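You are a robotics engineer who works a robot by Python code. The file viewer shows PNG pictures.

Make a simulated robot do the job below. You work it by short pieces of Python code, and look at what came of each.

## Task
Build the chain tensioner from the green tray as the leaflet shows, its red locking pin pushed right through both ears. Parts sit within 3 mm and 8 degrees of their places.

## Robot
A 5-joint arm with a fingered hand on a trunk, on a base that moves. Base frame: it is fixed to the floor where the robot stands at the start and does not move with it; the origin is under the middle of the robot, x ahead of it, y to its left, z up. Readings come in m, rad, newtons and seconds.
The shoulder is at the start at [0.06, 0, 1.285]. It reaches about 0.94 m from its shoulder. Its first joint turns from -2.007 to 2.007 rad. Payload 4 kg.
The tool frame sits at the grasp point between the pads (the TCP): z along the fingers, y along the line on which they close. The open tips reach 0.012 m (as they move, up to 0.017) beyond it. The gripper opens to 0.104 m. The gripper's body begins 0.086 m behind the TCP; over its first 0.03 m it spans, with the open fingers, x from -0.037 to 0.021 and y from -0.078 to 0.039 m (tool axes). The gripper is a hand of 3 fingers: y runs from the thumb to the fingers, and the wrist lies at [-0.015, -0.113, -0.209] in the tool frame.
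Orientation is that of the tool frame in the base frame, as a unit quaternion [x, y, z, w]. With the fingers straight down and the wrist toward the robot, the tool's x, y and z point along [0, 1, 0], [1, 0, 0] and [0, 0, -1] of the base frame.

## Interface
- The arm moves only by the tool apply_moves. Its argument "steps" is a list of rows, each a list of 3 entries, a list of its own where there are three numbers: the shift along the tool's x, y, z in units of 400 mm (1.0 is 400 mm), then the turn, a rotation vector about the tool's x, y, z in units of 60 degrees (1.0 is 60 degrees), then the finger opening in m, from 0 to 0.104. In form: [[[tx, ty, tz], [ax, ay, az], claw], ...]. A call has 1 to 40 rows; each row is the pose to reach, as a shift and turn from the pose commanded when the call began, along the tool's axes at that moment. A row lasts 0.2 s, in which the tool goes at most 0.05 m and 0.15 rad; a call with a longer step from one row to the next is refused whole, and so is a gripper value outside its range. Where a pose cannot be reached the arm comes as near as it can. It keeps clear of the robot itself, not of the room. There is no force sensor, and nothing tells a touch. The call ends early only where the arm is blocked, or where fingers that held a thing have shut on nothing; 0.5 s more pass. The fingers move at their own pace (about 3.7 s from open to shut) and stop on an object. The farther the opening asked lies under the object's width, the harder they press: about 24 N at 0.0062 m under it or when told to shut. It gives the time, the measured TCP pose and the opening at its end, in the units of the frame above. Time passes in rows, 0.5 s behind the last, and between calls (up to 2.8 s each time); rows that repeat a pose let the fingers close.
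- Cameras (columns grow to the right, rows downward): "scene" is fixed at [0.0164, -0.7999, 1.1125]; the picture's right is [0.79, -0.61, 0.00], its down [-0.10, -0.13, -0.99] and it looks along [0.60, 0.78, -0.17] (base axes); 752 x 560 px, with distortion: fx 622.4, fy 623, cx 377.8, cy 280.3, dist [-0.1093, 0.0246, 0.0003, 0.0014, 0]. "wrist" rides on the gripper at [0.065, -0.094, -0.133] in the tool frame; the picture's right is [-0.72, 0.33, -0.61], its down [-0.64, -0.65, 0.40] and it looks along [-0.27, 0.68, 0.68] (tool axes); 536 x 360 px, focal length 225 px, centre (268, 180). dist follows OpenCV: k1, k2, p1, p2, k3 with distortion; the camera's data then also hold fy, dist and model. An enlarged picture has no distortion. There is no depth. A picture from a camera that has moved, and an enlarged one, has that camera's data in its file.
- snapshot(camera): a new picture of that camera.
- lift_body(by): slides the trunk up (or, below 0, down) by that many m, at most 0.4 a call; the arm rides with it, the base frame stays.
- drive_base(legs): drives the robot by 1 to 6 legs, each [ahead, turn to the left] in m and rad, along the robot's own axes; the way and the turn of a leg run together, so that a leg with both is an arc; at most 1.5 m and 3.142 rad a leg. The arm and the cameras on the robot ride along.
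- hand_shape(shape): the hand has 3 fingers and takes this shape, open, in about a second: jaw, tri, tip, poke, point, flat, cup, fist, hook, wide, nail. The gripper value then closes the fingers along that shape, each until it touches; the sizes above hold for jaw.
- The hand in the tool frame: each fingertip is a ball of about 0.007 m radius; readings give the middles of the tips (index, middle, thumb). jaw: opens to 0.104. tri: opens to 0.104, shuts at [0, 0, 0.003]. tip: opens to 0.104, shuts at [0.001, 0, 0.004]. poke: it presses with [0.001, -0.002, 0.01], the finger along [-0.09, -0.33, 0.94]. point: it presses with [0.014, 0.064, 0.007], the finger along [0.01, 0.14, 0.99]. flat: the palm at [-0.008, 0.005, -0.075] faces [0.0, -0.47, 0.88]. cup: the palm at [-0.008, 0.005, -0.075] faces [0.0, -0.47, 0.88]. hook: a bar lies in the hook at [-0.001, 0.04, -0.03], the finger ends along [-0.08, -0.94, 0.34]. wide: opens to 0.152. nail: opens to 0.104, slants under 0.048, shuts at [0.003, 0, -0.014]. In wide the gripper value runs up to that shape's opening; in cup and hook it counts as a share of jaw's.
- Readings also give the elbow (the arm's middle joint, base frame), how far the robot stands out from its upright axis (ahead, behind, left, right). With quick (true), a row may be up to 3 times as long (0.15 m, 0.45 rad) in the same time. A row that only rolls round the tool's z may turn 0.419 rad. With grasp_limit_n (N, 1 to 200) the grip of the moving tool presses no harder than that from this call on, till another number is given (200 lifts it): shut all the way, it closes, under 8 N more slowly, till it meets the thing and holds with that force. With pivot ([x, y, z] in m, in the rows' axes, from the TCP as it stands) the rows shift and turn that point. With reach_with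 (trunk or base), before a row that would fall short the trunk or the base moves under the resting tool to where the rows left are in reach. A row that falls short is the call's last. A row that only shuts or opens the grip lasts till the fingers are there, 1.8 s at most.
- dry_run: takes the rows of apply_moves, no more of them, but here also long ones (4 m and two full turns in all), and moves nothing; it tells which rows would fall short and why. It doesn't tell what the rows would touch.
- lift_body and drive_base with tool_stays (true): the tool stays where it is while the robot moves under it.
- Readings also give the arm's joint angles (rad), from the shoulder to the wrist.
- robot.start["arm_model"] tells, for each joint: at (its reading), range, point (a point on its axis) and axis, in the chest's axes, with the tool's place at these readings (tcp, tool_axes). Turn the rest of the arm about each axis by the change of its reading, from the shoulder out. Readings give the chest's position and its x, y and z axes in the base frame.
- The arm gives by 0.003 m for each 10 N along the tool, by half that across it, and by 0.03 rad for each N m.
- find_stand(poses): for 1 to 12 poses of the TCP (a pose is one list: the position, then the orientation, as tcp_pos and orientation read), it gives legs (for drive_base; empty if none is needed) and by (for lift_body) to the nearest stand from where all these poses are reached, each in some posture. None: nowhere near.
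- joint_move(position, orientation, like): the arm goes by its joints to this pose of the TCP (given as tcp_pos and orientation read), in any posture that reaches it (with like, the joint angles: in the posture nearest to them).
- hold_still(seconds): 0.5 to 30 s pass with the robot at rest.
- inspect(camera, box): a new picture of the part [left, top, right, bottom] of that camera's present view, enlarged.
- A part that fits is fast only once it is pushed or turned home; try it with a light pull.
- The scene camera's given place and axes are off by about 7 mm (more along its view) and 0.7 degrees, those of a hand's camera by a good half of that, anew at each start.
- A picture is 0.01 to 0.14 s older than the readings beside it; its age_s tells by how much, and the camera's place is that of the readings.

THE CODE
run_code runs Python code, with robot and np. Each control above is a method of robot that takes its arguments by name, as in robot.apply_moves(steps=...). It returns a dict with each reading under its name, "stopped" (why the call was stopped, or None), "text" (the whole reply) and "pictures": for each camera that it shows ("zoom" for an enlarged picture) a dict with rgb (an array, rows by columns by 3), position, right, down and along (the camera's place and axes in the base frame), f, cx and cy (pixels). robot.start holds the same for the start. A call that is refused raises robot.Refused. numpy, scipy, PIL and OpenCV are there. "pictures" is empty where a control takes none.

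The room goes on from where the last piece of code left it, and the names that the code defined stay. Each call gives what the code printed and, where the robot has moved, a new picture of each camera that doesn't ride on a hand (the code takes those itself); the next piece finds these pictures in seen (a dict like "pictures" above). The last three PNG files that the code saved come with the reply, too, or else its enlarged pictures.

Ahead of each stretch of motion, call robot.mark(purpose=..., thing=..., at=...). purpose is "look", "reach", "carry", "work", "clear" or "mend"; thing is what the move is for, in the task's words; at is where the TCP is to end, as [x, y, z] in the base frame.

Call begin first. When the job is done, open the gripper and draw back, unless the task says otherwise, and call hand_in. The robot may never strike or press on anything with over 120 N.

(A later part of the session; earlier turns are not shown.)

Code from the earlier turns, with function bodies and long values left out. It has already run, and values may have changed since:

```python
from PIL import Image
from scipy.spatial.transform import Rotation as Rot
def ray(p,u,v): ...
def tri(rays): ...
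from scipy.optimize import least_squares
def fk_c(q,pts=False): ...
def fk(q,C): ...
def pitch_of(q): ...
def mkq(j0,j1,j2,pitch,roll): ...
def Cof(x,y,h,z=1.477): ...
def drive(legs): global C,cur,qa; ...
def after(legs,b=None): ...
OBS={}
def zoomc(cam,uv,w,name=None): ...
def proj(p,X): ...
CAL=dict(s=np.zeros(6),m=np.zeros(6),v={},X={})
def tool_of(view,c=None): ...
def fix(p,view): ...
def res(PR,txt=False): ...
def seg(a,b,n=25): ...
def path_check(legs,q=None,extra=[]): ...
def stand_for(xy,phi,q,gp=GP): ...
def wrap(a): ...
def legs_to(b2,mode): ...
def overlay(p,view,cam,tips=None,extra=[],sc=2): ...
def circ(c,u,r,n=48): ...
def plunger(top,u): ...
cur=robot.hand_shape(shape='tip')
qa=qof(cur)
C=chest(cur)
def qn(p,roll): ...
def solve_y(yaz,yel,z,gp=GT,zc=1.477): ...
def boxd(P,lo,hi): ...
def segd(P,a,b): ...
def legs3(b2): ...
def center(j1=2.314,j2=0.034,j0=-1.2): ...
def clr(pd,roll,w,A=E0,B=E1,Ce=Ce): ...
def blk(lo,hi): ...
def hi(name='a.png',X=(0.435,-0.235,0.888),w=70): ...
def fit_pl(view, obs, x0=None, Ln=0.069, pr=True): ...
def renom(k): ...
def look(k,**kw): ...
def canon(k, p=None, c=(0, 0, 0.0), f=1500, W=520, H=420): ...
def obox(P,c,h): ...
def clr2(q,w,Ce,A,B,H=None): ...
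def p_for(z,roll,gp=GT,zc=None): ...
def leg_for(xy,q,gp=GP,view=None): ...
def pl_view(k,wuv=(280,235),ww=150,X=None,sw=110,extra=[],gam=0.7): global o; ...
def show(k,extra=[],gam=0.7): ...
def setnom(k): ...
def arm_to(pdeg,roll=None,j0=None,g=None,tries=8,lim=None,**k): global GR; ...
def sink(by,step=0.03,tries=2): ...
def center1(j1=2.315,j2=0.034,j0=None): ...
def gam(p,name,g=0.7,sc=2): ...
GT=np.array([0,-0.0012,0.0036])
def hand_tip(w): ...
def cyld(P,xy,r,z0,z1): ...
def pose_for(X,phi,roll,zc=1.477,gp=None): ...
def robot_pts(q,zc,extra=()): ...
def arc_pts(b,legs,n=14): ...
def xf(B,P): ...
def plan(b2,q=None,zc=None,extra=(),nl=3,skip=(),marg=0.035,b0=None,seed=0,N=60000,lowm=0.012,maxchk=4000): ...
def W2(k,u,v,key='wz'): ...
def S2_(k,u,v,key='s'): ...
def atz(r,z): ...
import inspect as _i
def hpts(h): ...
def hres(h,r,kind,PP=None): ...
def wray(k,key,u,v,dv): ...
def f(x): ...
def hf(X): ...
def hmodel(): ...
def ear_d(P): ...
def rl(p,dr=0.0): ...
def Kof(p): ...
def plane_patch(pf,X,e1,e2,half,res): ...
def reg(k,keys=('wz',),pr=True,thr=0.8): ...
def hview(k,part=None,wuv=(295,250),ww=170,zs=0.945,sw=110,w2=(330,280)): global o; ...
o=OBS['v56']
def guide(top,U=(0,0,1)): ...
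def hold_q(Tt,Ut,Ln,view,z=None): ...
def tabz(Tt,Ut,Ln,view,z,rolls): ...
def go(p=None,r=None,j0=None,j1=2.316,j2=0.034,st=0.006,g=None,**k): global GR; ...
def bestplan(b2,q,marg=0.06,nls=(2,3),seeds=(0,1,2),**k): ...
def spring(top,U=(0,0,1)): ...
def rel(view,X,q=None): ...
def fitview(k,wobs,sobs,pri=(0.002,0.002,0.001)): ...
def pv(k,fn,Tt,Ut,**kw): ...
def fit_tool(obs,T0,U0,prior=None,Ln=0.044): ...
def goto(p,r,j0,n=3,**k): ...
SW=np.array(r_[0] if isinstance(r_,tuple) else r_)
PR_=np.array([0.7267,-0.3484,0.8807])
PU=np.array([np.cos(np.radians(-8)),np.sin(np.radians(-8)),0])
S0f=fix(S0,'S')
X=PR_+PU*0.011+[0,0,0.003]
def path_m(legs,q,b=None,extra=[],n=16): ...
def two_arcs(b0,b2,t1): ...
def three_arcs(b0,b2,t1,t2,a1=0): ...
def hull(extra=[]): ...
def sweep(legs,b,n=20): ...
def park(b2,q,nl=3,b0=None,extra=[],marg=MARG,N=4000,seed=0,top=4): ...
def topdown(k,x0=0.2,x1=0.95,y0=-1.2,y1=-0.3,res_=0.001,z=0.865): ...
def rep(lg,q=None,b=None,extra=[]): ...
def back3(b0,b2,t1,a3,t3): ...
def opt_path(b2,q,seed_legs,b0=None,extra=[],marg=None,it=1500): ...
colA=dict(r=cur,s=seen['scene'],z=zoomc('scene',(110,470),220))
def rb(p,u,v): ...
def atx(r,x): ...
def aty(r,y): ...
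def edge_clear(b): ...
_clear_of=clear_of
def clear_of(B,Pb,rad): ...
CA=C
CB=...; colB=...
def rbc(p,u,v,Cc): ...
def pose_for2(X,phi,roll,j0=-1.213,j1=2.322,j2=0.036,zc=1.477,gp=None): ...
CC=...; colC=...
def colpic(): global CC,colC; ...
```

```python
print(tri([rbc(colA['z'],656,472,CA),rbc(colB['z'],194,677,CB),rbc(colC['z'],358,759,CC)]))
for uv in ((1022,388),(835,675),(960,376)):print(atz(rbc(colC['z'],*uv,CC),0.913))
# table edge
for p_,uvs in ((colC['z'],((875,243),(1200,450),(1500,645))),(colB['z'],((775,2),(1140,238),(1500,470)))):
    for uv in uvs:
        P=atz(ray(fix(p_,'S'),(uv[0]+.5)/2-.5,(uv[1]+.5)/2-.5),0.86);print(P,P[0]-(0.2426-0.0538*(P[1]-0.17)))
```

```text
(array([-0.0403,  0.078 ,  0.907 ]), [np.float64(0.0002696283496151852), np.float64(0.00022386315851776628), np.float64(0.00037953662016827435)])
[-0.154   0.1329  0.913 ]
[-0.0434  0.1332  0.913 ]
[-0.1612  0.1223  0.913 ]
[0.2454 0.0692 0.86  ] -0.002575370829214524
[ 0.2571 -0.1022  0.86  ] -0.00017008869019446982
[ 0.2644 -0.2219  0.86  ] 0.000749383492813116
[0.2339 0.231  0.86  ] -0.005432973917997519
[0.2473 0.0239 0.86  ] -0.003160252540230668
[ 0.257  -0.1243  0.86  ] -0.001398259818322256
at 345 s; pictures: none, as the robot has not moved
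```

```python
COL=np.array([[-0.04,0.133],[-0.04,-0.133],[-0.16,0.133],[-0.16,-0.133]])
def edge_clear(b):
    K=b[:2]+COL@Rot.from_euler('z',b[2]).as_matrix()[:2,:2].T
    return (0.238-0.067*(K[:,1]-0.17)-K[:,0]).min()
def clear_of(B,Pb,rad):
    m,P=_clear_of(B,Pb,rad);c,s=np.cos(B[:,2:3]),np.sin(B[:,2:3]);x,y=B[:,:1]+c*COL[:,0]-s*COL[:,1],B[:,1:2]+s*COL[:,0]+c*COL[:,1]
    m['edge']=(0.238-0.067*(y-0.17)-x).min();return m,P
qg,bg,Cg=pose_for2(X,-24,1.17,j0=-1.2,j1=2.317,j2=0.04)
lg=leg_for(X,qg,GT);rep([lg]);b=after([lg]);print(b,np.degrees(b[2]+1.2),edge_clear(b))
print([round(edge_clear(bb),4) for bb in sweep([lg],np.array(cur['robot x, y, heading']),11)])
for j0 in (-1.185,-1.22,-1.24):
    qg,bg,Cg=pose_for2(X,-24,1.17,j0=j0,j1=2.317,j2=0.04);lg=leg_for(X,qg,GT);b=after([lg]);print(j0,lg,b,np.degrees(b[2]-j0),min(edge_clear(bb) for bb in sweep([lg],np.array(cur['robot x, y, heading']),21)))
```

```text
error radial -0.2038 left 0.5269  z 0.8836
[[-0.7533, -0.2836]] {'leafFR': 0.36, 'leafCT': 0.257, 'inj': 0.02, 'rail': 0.047, 'housing': 0.311, 'wall': 0.141, 'cam': 0.192, 'right': 0.035, 'lwall': 0.36, 'leafCP': 0.119, 'edge': -0.431, 'basewall': -0.065} base box [ 0.   -0.28 -2.35] [ 0.45  0.32 -2.07]
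[ 0.4506  0.3235 -2.3526] -66.04097018672174 -0.43128941078512895
[np.float64(0.0674), np.float64(0.0244), np.float64(-0.0203), np.float64(-0.0666), np.float64(-0.1144), np.float64(-0.1637), np.float64(-0.2144), np.float64(-0.2666), np.float64(-0.3202), np.float64(-0.3751), np.float64(-0.4313)]
error radial -0.2124 left 0.5344  z 0.8836
-1.185 [0.7794 1.7696] [ 0.2592 -0.91   -0.2994] 50.740648205875004 0.04086473831247439
error radial -0.1926 left 0.5166  z 0.8836
-1.22 [-0.3262  0.3241] [ 0.1093  0.0279 -1.7449] -30.07208594155436 -0.029520209802089303
error radial -0.1815 left 0.5062  z 0.8836
-1.24 [-0.2411  0.4232] [ 0.0699 -0.0491 -1.6458] -23.249232885018763 0.025761766293637994
at 345 s; pictures: none, as the robot has not moved
```

```python
qg,bg,Cg=pose_for2(X,-24,1.17,j0=-1.205,j1=2.317,j2=0.04);print(bg,edge_clear(bg))
b1=np.array(cur['robot x, y, heading'])
s_=least_squares(lambda x:(after([[0,x[0]],[x[1],x[2]]],b1)-bg),[0,-0.25,0.44]);lg=[[0,s_.x[0]],list(s_.x[1:])];rep(lg)
lg=two_arcs(b1,bg,0.0);rep(lg)
H=hull();p,R=fk(qa,Cof(0,0,0,C[0][2]));m_=clear_of(sweep(lg,b1),p+H[:,:3]@R.T,H[:,3])[0]
if m_['edge']>0.012 and m_['leafCP']>0.04 and abs(lg[0][0])<0.1:
    drive(lg)
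    if not cur['stopped']:pl_view('v100',wuv=(330,300),ww=200,X=X,sw=125)
```

```text
[ 0.0749 -0.0386 -1.6239] 0.025534358408520613
[[0.0, -0.0369], [-0.2533, 0.482]] {'leafFR': 0.36, 'leafCT': 0.36, 'inj': 0.029, 'rail': 0.053, 'housing': 0.36, 'wall': 0.13, 'cam': 0.174, 'right': 0.03, 'lwall': 0.36, 'leafCP': 0.063, 'edge': 0.021, 'basewall': 0.389} base box [ 0.   -0.28 -2.11] [ 0.07 -0.04 -1.62]
[[-0.021, 0.0], [-0.2323, 0.4451]] {'leafFR': 0.36, 'leafCT': 0.36, 'inj': 0.029, 'rail': 0.052, 'housing': 0.36, 'wall': 0.13, 'cam': 0.192, 'right': 0.035, 'lwall': 0.36, 'leafCP': 0.062, 'edge': 0.021, 'basewall': 0.389} base box [ 0.   -0.28 -2.07] [ 0.07 -0.04 -1.62]
drive [0.0773, -0.038, -1.62] [-1.196  2.314  0.047 -0.826  1.166] [0.7615, -0.3651, 1.0032] [] dt 2.5
idx [0.0008, 0.0214, 0.0039] [ 0.7698 -0.383   1.0111]
mid [-0.0084, -0.0042, -0.0473] [ 0.7132 -0.3719  1.0047]
thumb [-0.0002, -0.0224, 0.0029] [ 0.7583 -0.3436  0.9957]
at 348 s; pictures: scene, a.png, b.png, c.png
```

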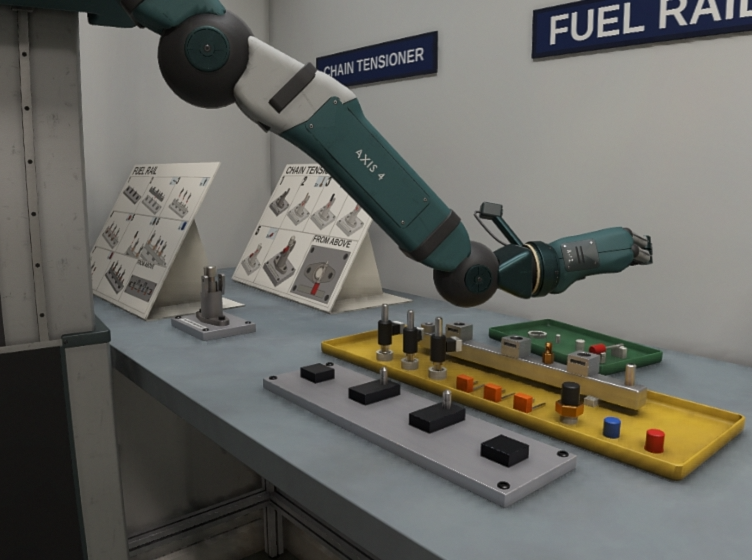

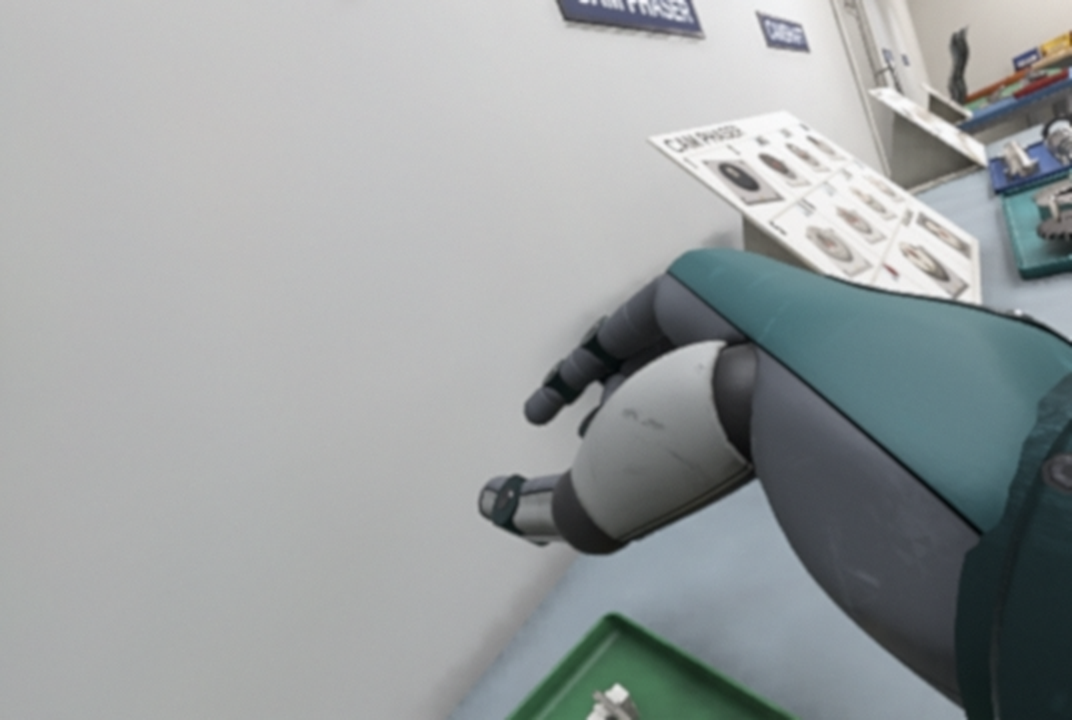

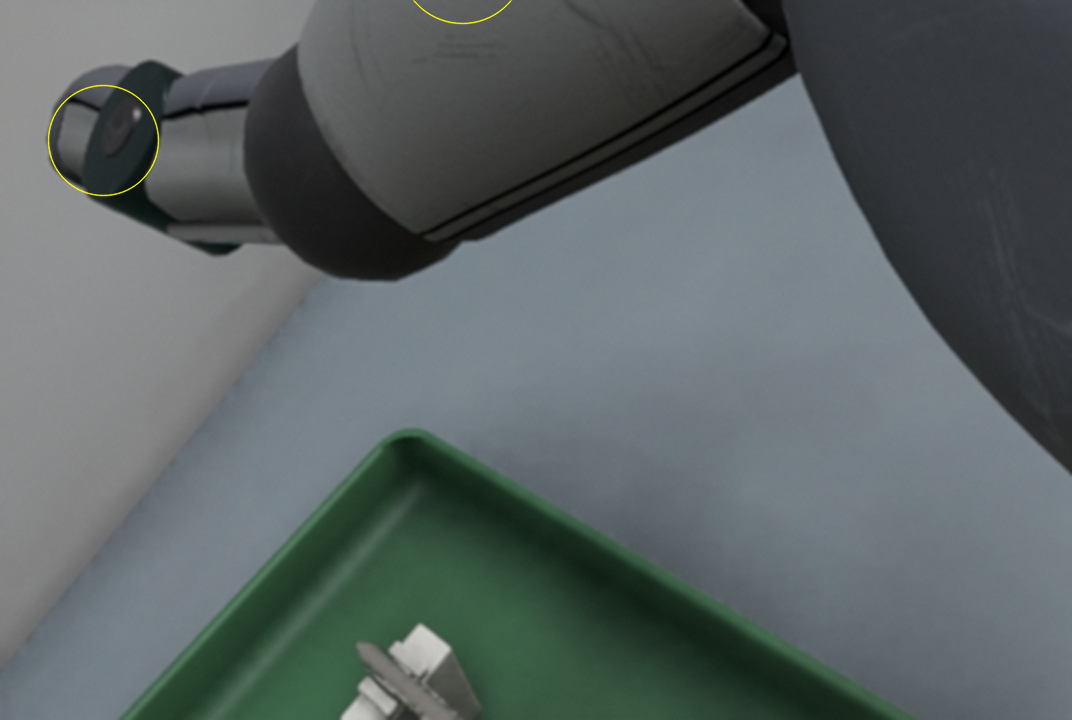

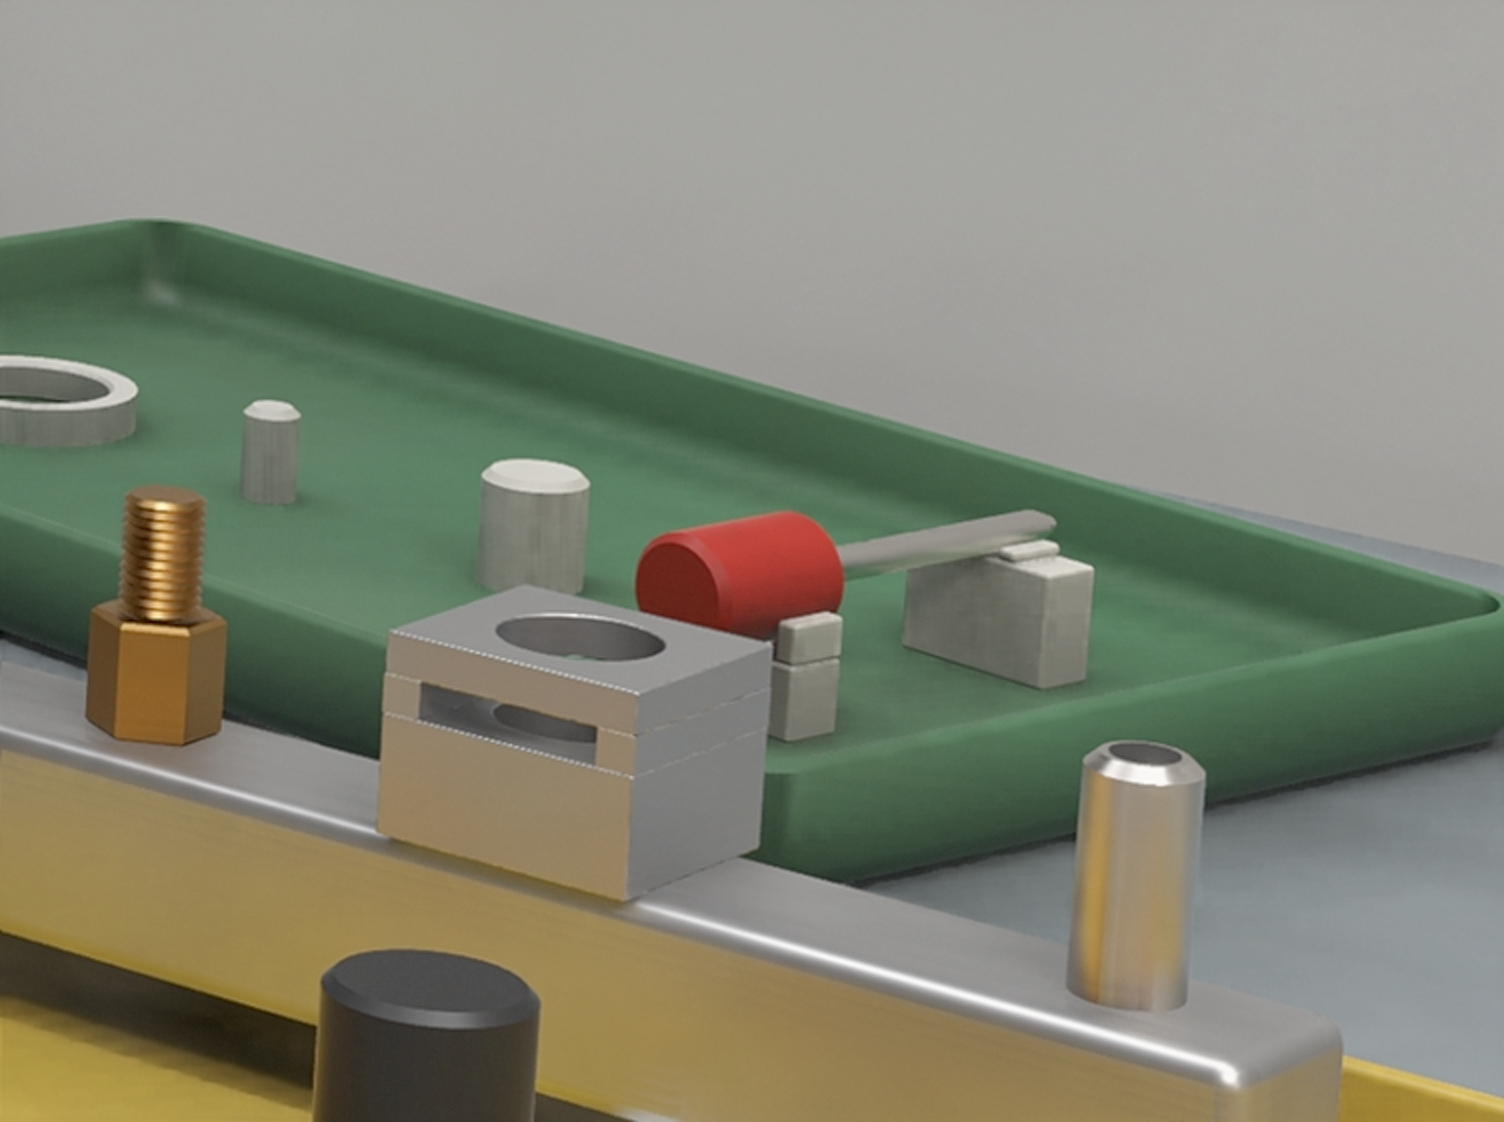

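```python
def pinm(Rr,U,Lh=0.022,Lt=0.063,rh=0.00625,rs=0.002):
    U=np.array(U);return [circ(Rr,U,rh-0.001),circ(Rr+U*0.001,U,rh),circ(Rr+U*(Lh-0.001),U,rh),circ(Rr+U*Lh,U,rs),circ(Rr+U*(Lt-0.004),U,rs),circ(Rr+U*Lt,U,0.0008)]
arm_to(13,1.17,-1.205)
if not cur['stopped']:
    pl_view('v101',wuv=(300,290),ww=130,X=X+[-0.03,0,0.04],sw=150,extra=pinm(PR_,PU))
```

```text
rows 22 ok dj -0.006..0.005 bad 0 want -0.0066 use -0.0030 d -0.00040
[-1.204  2.314  0.04  -0.557  1.171] pitch 13.0 [0.76, -0.3572, 0.9449] 0.0265 []
idx [0.0008, 0.0214, 0.0039] [ 0.7694 -0.3766  0.9468]
mid [-0.0084, -0.0042, -0.0473] [ 0.7129 -0.3662  0.9551]
thumb [-0.0002, -0.0224, 0.0029] [ 0.7548 -0.3361  0.939 ]
at 353 s; pictures: scene, a.png, b.png, c.png
```

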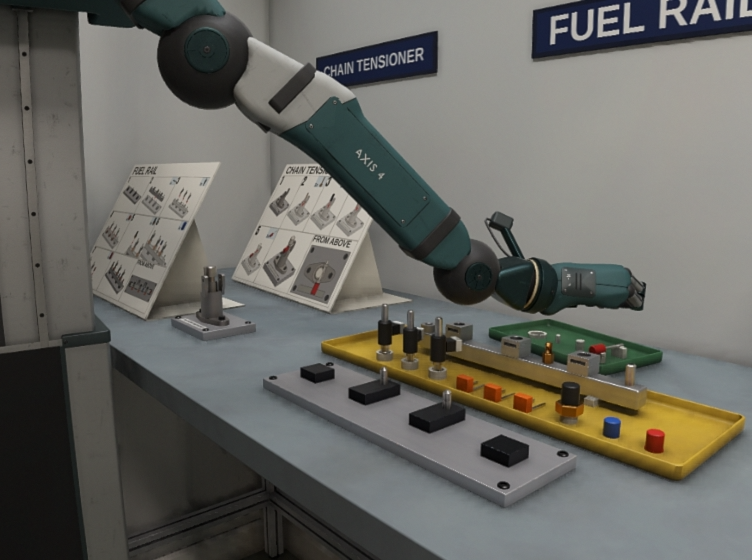

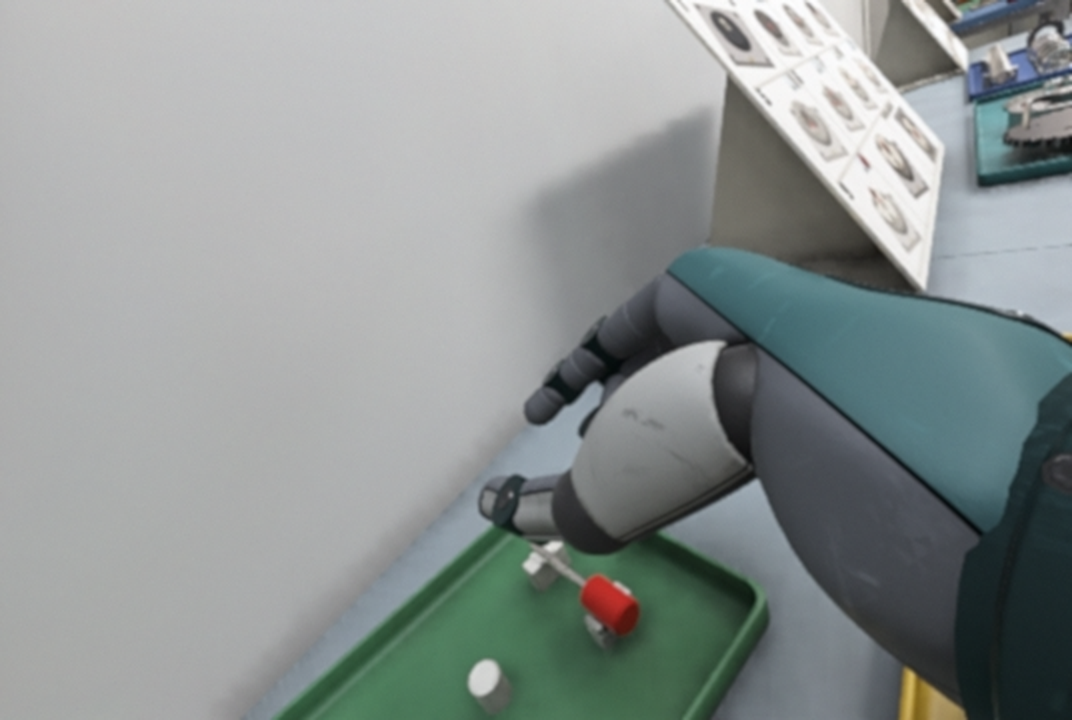

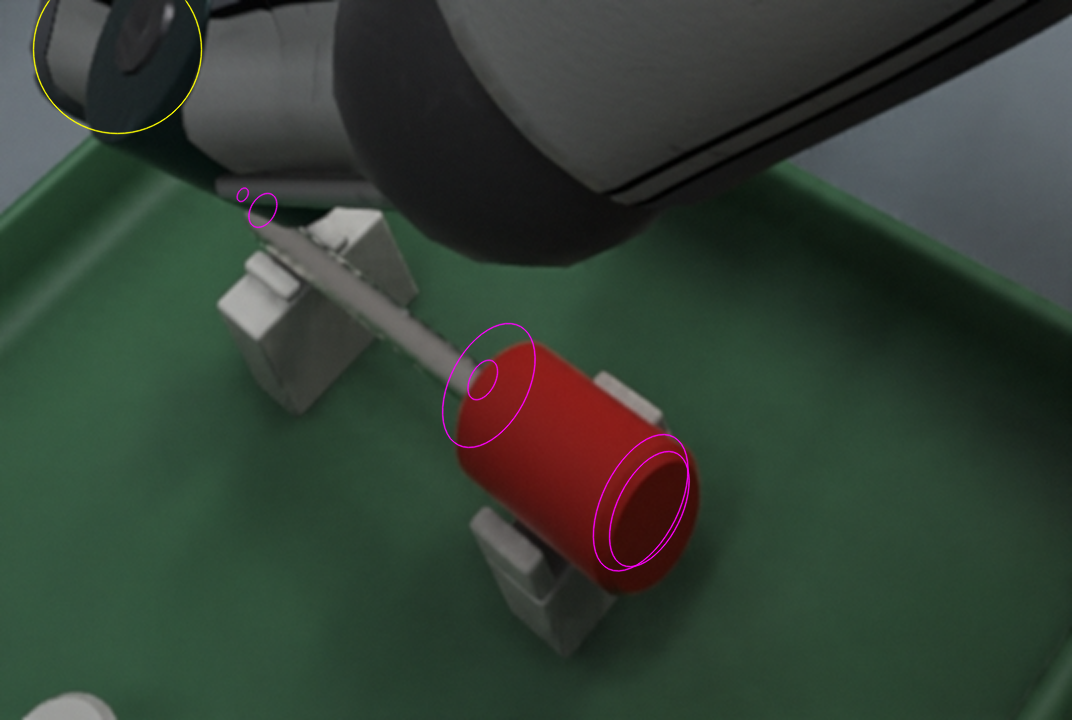

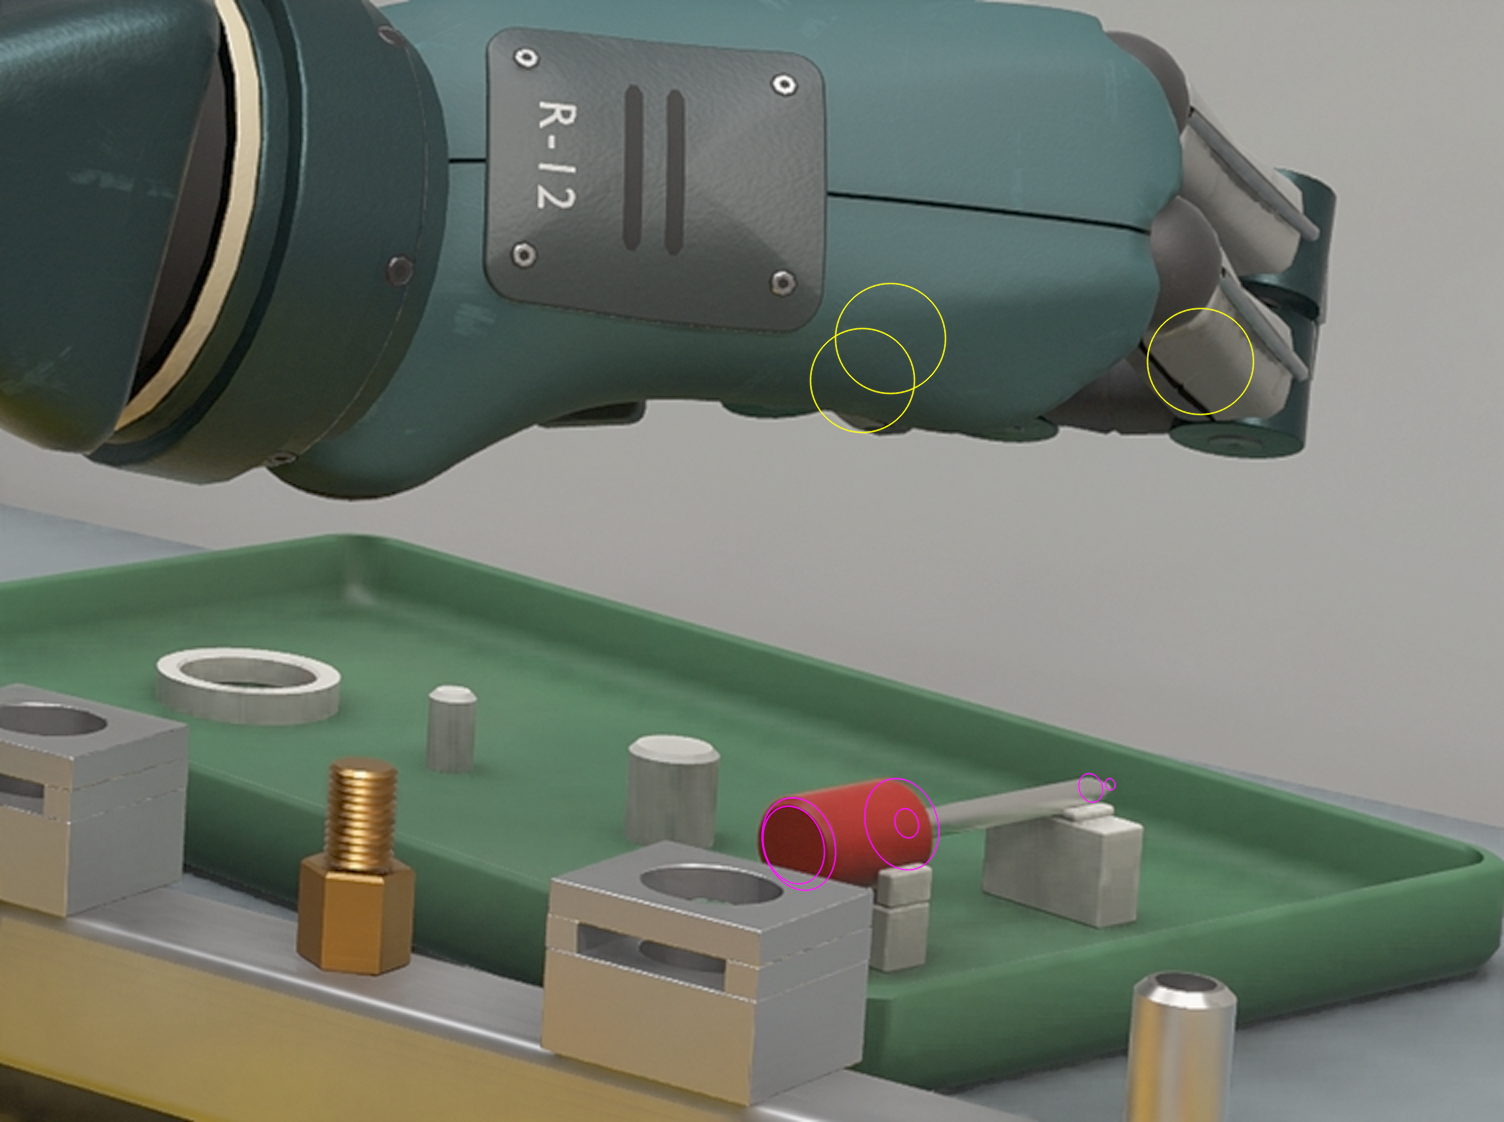

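```python
o['w2']=zoomc('wrist',(291,299),90);o['s2']=zoomc('scene',proj(S0f,X+[0.015,0,-0.003]),60)
def big(p,name,g=0.7):
    a=p['rgb'];Image.fromarray((255*(a/255.)**g).astype(np.uint8)).resize((a.shape[1]*2,a.shape[0]*2),Image.LANCZOS).save(name)
big(o['w2'],'a.png',0.6);big(o['s2'],'b.png')
```

```text
at 353 s; pictures: a.png, b.png
```

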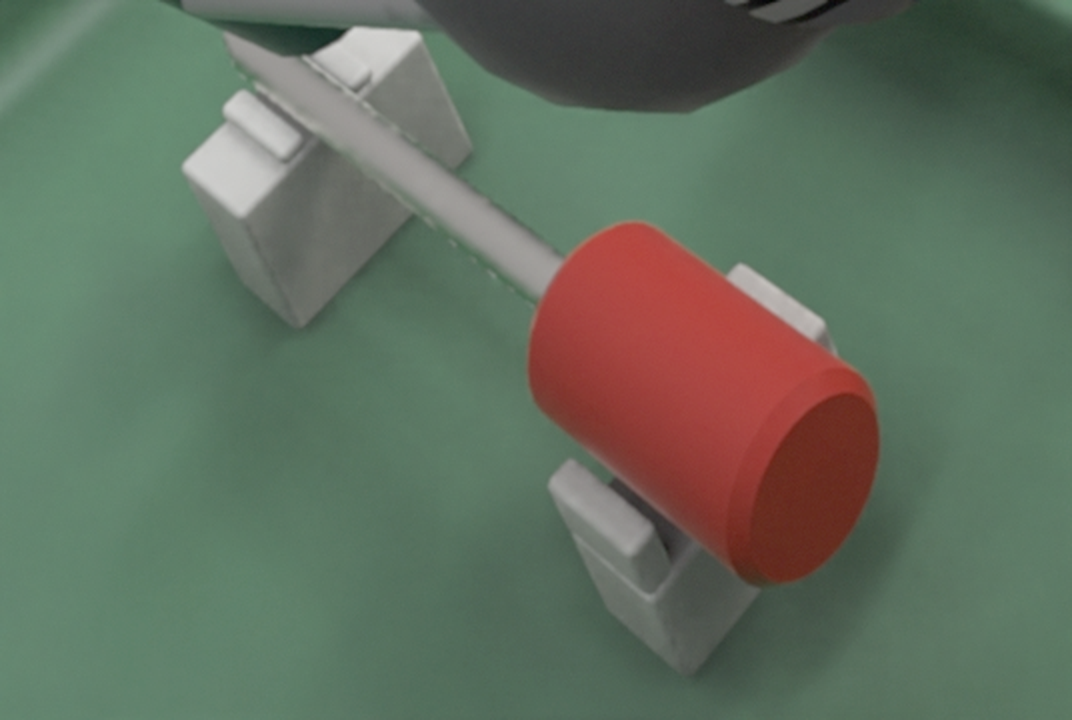

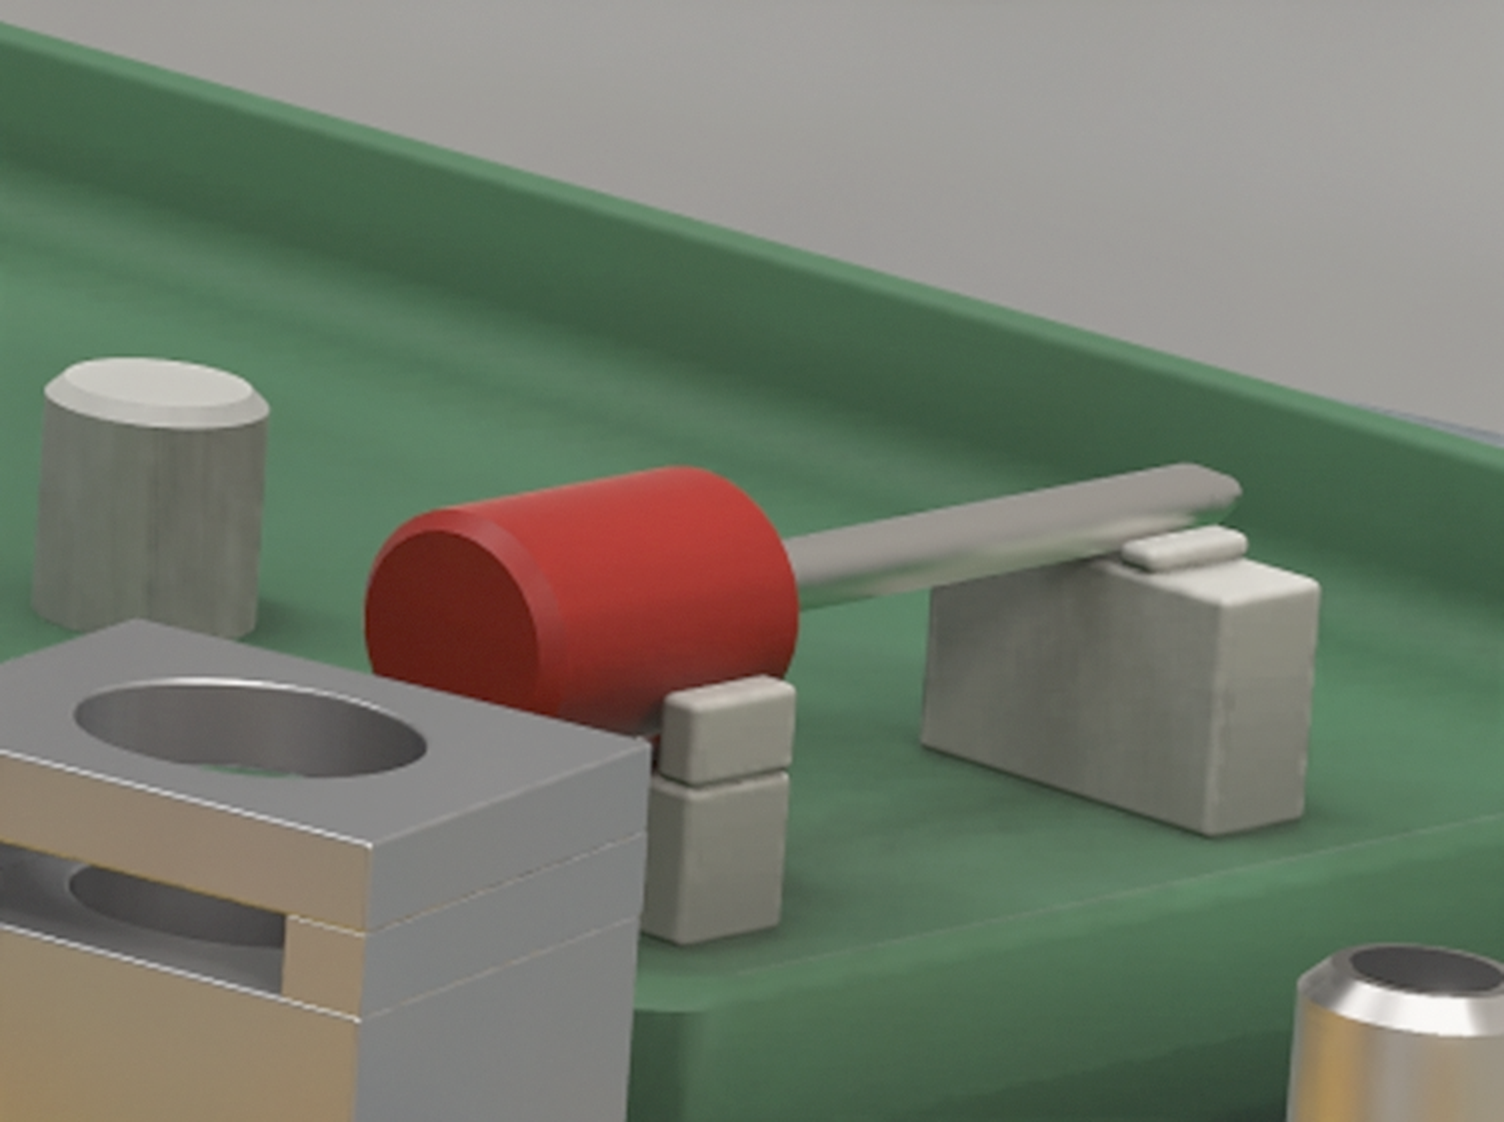

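```python
k='v101';pt,Rt=tool_of(k);print((proj(fix(o['s'],'S'),pt+Rt@np.array(SW))+.5)*2-.5)
names=dict(x=0.7267,y=-0.3484,z=0.8807,yaw=-0.14,s0=.007,s1=.015,hw=.010,zl=.877,zb=.872,zf=.8635,f0=.047,f1=.055,zt=.878,wi=.0075,rh=.00625,rf=.0053,Lh=.022,Lt=.063,rs=.002,lc=0.0,dx=0,dy=0,dz=0)
def pinfit(x,ret=False):
    P=dict(zip(names,x));U=np.array([np.cos(P['yaw']),np.sin(P['yaw']),0]);V=np.cross([0,0,1],U);O=np.array([P['x'],P['y'],P['z']])
    W=lambda s,l,z:np.r_[(O+U*s+V*(l+P['lc']))[:2],z]
    d=np.r_[P['dx'],P['dy'],P['dz'],0,0,0];r=[]
    def wr(u,v):oo,dd=wray(k,'w2',u,v,d);return oo,dd/np.linalg.norm(dd)
    def sr(u,v):oo,dd=S2_(k,u,v,'s2');return oo,dd/np.linalg.norm(dd)
    g=P.get;h=g('hw')
    for rr,uv,Xp in [(wr,(549,484),W(g('s1'),h,g('zl'))),(wr,(630,556),W(g('s0'),h,g('zl'))),(wr,(572,459),W(g('s1'),g('wi'),g('zl'))),(wr,(654,527),W(g('s0'),g('wi'),g('zl'))),(wr,(651,598),W(g('s0'),h,g('zb'))),(wr,(688,679),W(g('s0'),h,g('zf'))),(wr,(608,610),W(g('s1'),h,g('zf'))),
        (wr,(742,262),W(g('s1'),-h,g('zl'))),(wr,(826,323),W(g('s0'),-h,g('zl'))),(wr,(181,167),W(g('f1'),h,g('zt'))),(wr,(242,219),W(g('f0'),h,g('zt'))),(wr,(299,328),W(g('f0'),h,g('zf'))),(wr,(421,34),W(g('f0'),-h,g('zt'))),(wr,(472,150),W(g('f0'),-h,g('zf'))),
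        (sr,(796,684),W(g('s1'),-h,g('zl'))),(sr,(694,706),W(g('s0'),-h,g('zl'))),(sr,(664,695),W(g('s0'),-g('wi'),g('zl'))),(sr,(690,787),W(g('s0'),-h,g('zb'))),(sr,(682,946),W(g('s0'),-h,g('zf'))),(sr,(781,924),W(g('s1'),-h,g('zf'))),
        (sr,(1224,604),W(g('f0'),-h,g('zt'))),(sr,(1320,583),W(g('f1'),-h,g('zt'))),(sr,(1210,837),W(g('f0'),-h,g('zf'))),(sr,(1305,816),W(g('f1'),-h,g('zf'))),(sr,(921,743),W(g('f0'),h,g('zf'))),(sr,(1234,488),O+U*g('Lt'))]:
        oo,dd=rr(*uv);r+=list(np.cross(Xp-oo,dd))
    for rr,uvs,s,rad in [(wr,[(858,393),(879,440),(775,583),(750,535),(790,432),(840,545)],0,g('rf')),(sr,[(440,529),(365,622),(539,660),(385,555),(510,570)],0,g('rf')),(wr,[(635,221),(529,360),(566,258)],g('Lh')-0.001,g('rh')),(sr,[(685,465),(798,610),(765,515)],g('Lh')-0.001,g('rh'))]:
        for uv in uvs:
            oo,dd=rr(*uv);Q=oo+dd*((O+U*s-oo)@U)/(dd@U);r.append(np.linalg.norm(Q-O-U*s)-rad)
    for rr,uvs,rad in [(wr,[(700,258),(800,330),(580,442),(690,536)],g('rh')),(sr,[(500,500),(640,472)],g('rh')),(wr,[(500,214),(480,255),(400,140),(380,182)],g('rs')),(sr,[(820,534),(830,604),(1150,469)],g('rs'))]:
        for uv in uvs:
            oo,dd=rr(*uv);n=np.cross(dd,U);r.append(abs((O-oo)@n)/np.linalg.norm(n)-rad)
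    p,R=OBS[k]['nom'];oo,dd=S2_(k,783,282);r+=list(np.cross(p+d[:3]+R@np.array(SW)-oo,dd/np.linalg.norm(dd)))
    if ret:return P,O,U,V,W
    return np.r_[np.array(r)/0.0002,d[:3]/[0.002,0.002,0.001]]
s_=least_squares(pinfit,list(names.values()),x_scale=1e-3);PP,PR_,PU,PV,PW=pinfit(s_.x,True)
print({a:round(float(b),4) for a,b in PP.items()},np.abs(s_.fun).max()*0.2,s_.fun.std()*0.2,s_.fun[-6:])
CAL['v'][k]=np.r_[s_.x[-3:],0,0,0]
```

```text
[775.94   293.5636]
{'x': 0.7268, 'y': -0.3484, 'z': 0.8801, 'yaw': -0.138, 's0': 0.0081, 's1': 0.0157, 'hw': 0.0099, 'zl': 0.8779, 'zb': 0.8733, 'zf': 0.8643, 'f0': 0.0503, 'f1': 0.0581, 'zt': 0.8777, 'wi': 0.0076, 'rh': 0.0069, 'rf': 0.006, 'Lh': 0.0202, 'Lt': 0.0628, 'rs': 0.0017, 'lc': 0.0, 'dx': 0.0005, 'dy': -0.0004, 'dz': 0.0013} 0.3264964709740444 0.09845385870757645 [ 0.3074 -0.6793 -0.6162  0.2537 -0.1793  1.2598]
at 353 s; pictures: none, as the robot has not moved
```

```python
o['w3']=zoomc('wrist',(265,228),125)
Image.fromarray((255*(overlay(o['w3'],k,'w')/255.)**0.6).astype(np.uint8)).save('a.png')
ims=[]
for kk in ('v70','v71','v85','v86'):
    print(kk,OBS[kk]['r']['fingertips'],OBS[kk]['r']['gripper_width'])
    ims.append(np.array(Image.fromarray((255*(overlay(OBS[kk]['wz'],kk,'w')/255.)**0.6).astype(np.uint8)).resize((750,504))))
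Image.fromarray(np.vstack([np.hstack(ims[:2]),np.hstack(ims[2:])])).save('b.png')
ims=[]
for kk in ('v61','v77','v96','v98'):
    print(kk,OBS[kk]['r']['fingertips'],OBS[kk]['r']['gripper_width'])
    ims.append(np.array(Image.fromarray((255*(overlay(OBS[kk]['s'],kk,'s')/255.)**0.6).astype(np.uint8)).resize((752,560))))
Image.fromarray(np.vstack([np.hstack(ims[:2]),np.hstack(ims[2:])])).save('c.png')
```

```text
v70 [[0.0014, 0.0048, 0.0042], [-0.0089, -0.0035, -0.0523], [0.0012, -0.0175, 0.0041]] 0.001
v71 [[0.0014, 0.0048, 0.0042], [-0.0089, -0.0035, -0.0523], [0.0001, -0.0181, 0.0039]] 0.0007
v85 [[0.0013, 0.015, 0.0048], [-0.008, -0.0036, -0.0515], [-0.0001, -0.0161, 0.0027]] 0.0121
v86 [[0.0013, 0.015, 0.0048], [-0.0081, -0.0048, -0.0534], [0.0012, -0.0162, 0.0036]] 0.0147
v61 [[0.0013, 0.0078, 0.0045], [-0.0094, -0.0046, -0.0532], [0.0, -0.0104, 0.0027]] 0.001
v77 [[0.0014, 0.0048, 0.0042], [-0.0089, -0.0035, -0.0523], [0.0001, -0.0181, 0.0039]] 0.0007
v96 [[0.0002, 0.0143, 0.0036], [-0.0081, -0.0048, -0.0534], [0.0008, -0.0172, 0.0026]] 0.0142
v98 [[-0.0006, 0.0206, 0.0043], [-0.0084, -0.0042, -0.0473], [-0.0002, -0.0224, 0.0029]] 0.0265
at 353 s; pictures: a.png, b.png, c.png
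```

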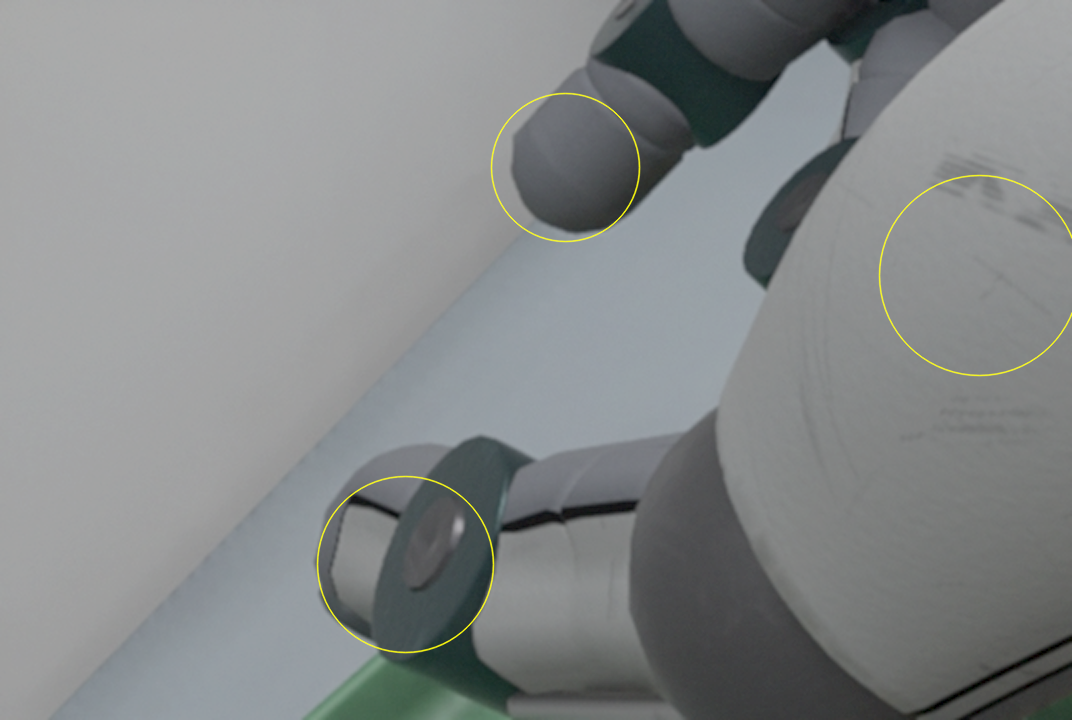

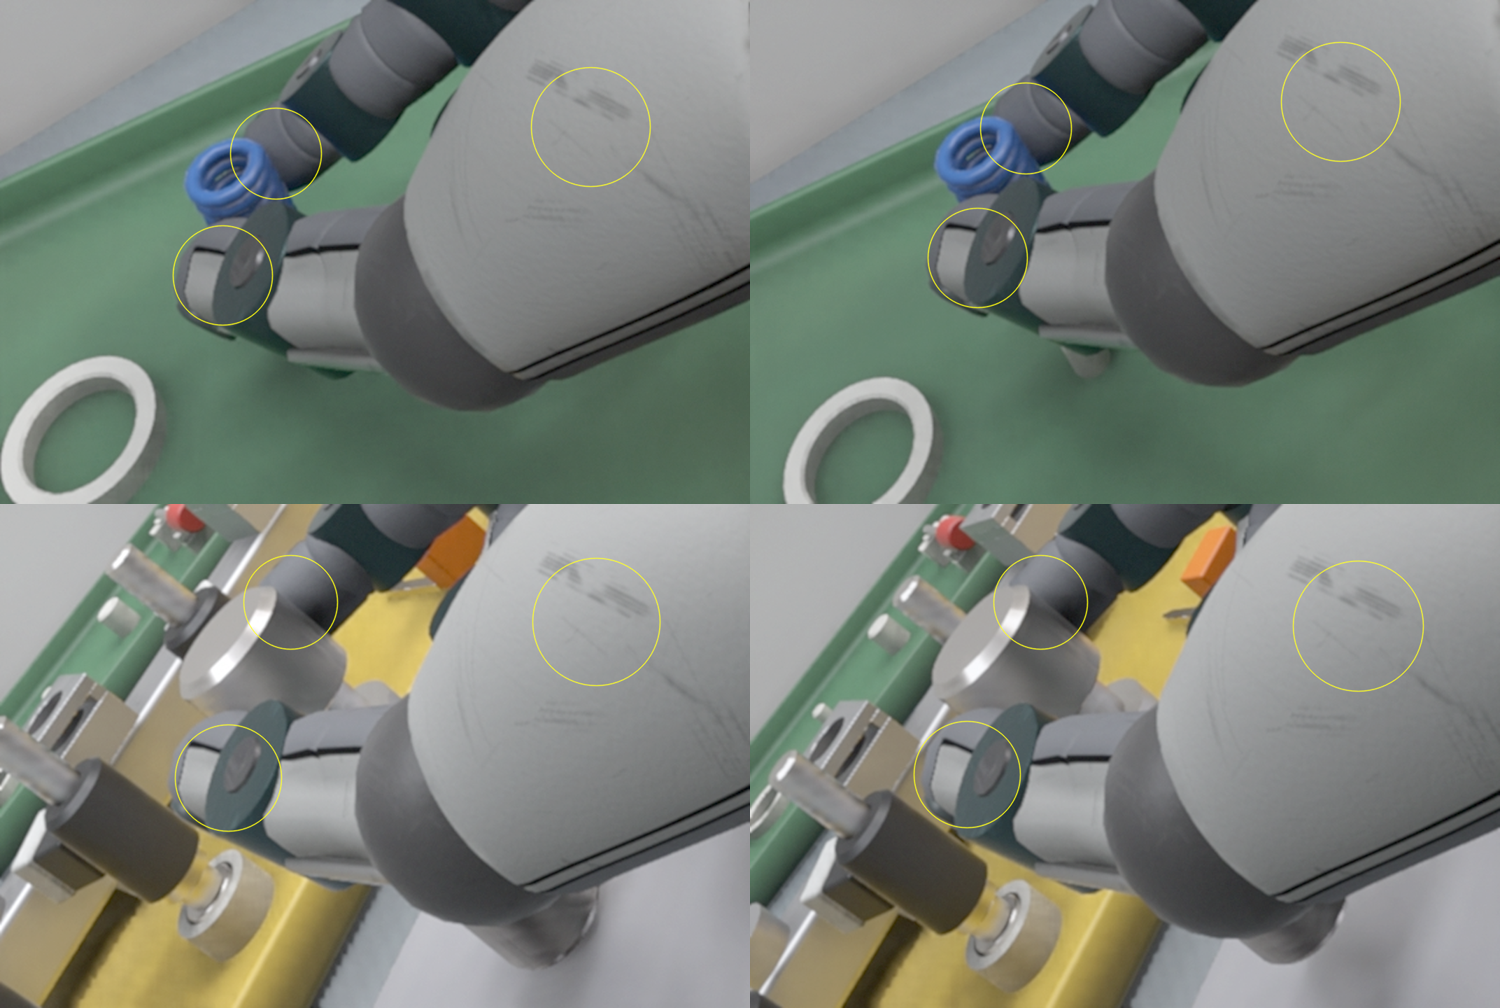

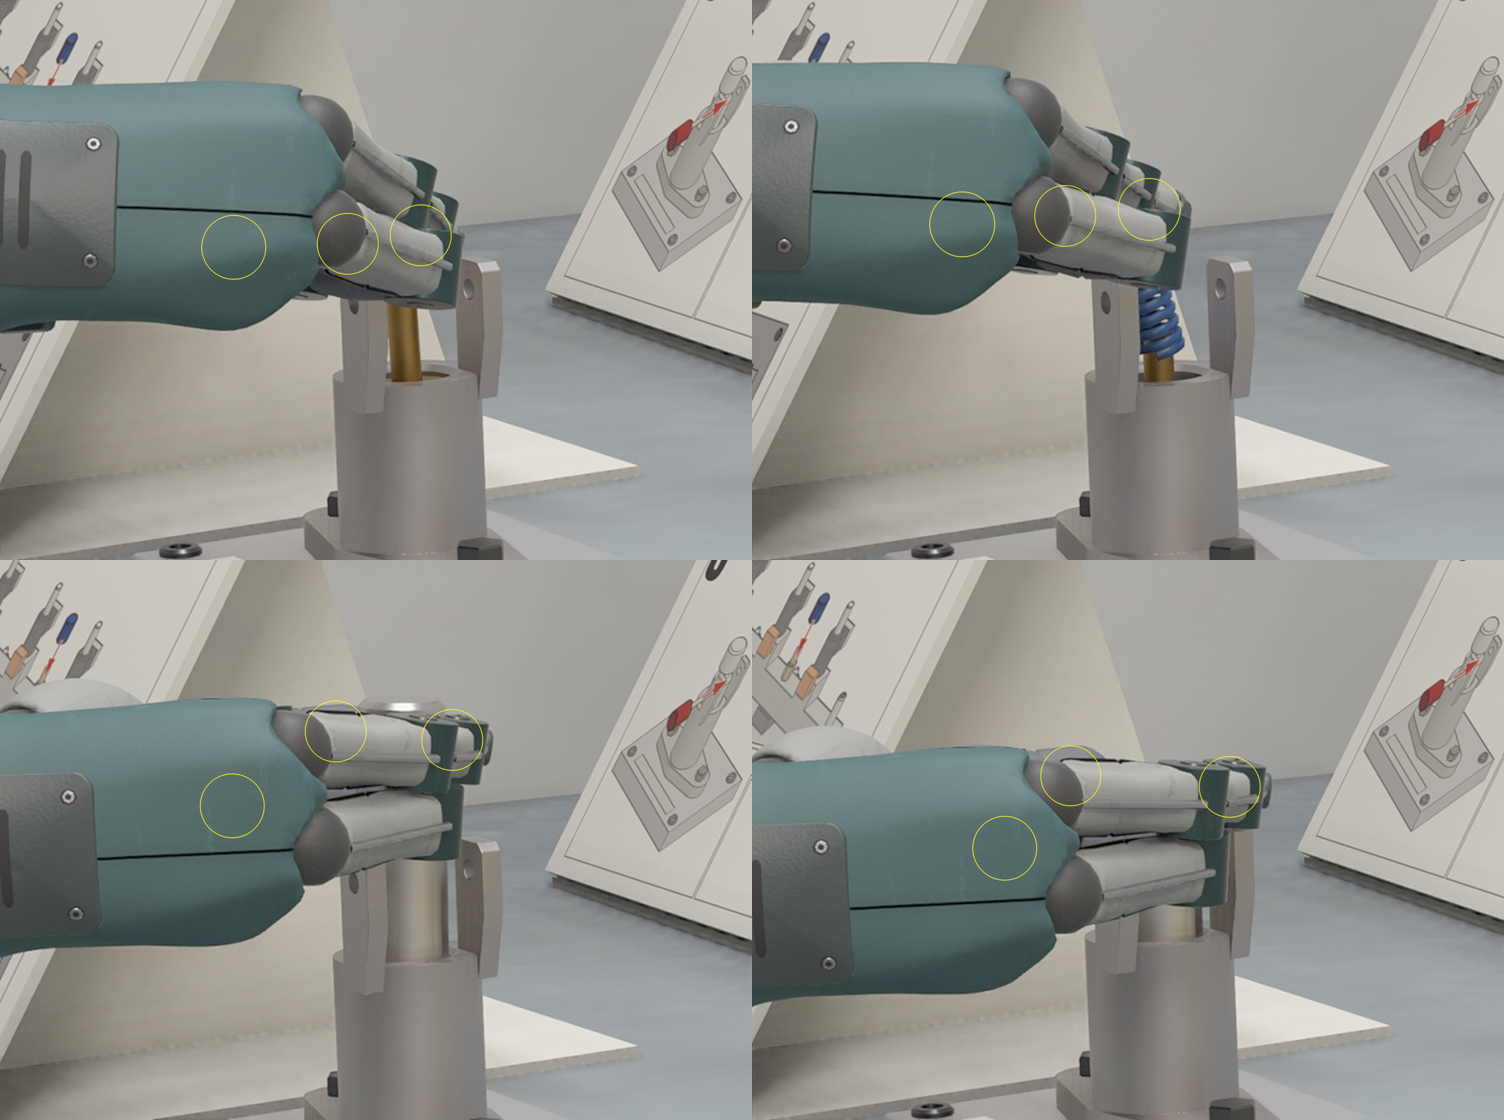

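```python
pt,Rt=tool_of(k)
def tray_(k,u,v,key='wz'):
    pt,Rt=tool_of(k);oo,d=W2(k,u,v,key);d=Rt.T@d;return Rt.T@(oo-pt),d/np.linalg.norm(d)
for x in (-0.001,0,0.001,0.002):print(x,atx(tray_(k,578,166,'w3'),x),atx(tray_(k,420,550,'w3'),x))
f_=fix(o['w3'],k)['f']*2;oo,d=tray_(k,578,166,'w3');print(66/f_*np.linalg.norm(atx((oo,d),0.001)-oo));oo,d=tray_(k,420,550,'w3');print(105/f_*np.linalg.norm(atx((oo,d),0.0)-oo))
A_=np.array([np.r_[v['r']['fingertips'][0],v['r']['fingertips'][2]] for kk,v in OBS.items() if v['r'].get('shape')=='tip'])
for lo,hi in ((0,0.012),(0.012,0.018),(0.018,0.024),(0.024,0.04)):
    m=(A_[:,1]>=lo)&(A_[:,1]<hi);print(m.sum(),A_[m].mean(0) if m.any() else '')
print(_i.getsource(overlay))
```

```text
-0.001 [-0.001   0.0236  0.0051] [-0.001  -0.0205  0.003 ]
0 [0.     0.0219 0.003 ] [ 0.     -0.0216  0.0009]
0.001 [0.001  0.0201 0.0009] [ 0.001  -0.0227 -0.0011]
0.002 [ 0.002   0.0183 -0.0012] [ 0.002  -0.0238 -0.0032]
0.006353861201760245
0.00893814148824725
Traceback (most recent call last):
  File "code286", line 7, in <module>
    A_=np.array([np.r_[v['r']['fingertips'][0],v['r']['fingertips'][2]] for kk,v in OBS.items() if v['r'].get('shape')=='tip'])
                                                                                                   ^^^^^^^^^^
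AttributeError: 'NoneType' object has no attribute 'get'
at 353 s; pictures: none, as the robot has not moved
```

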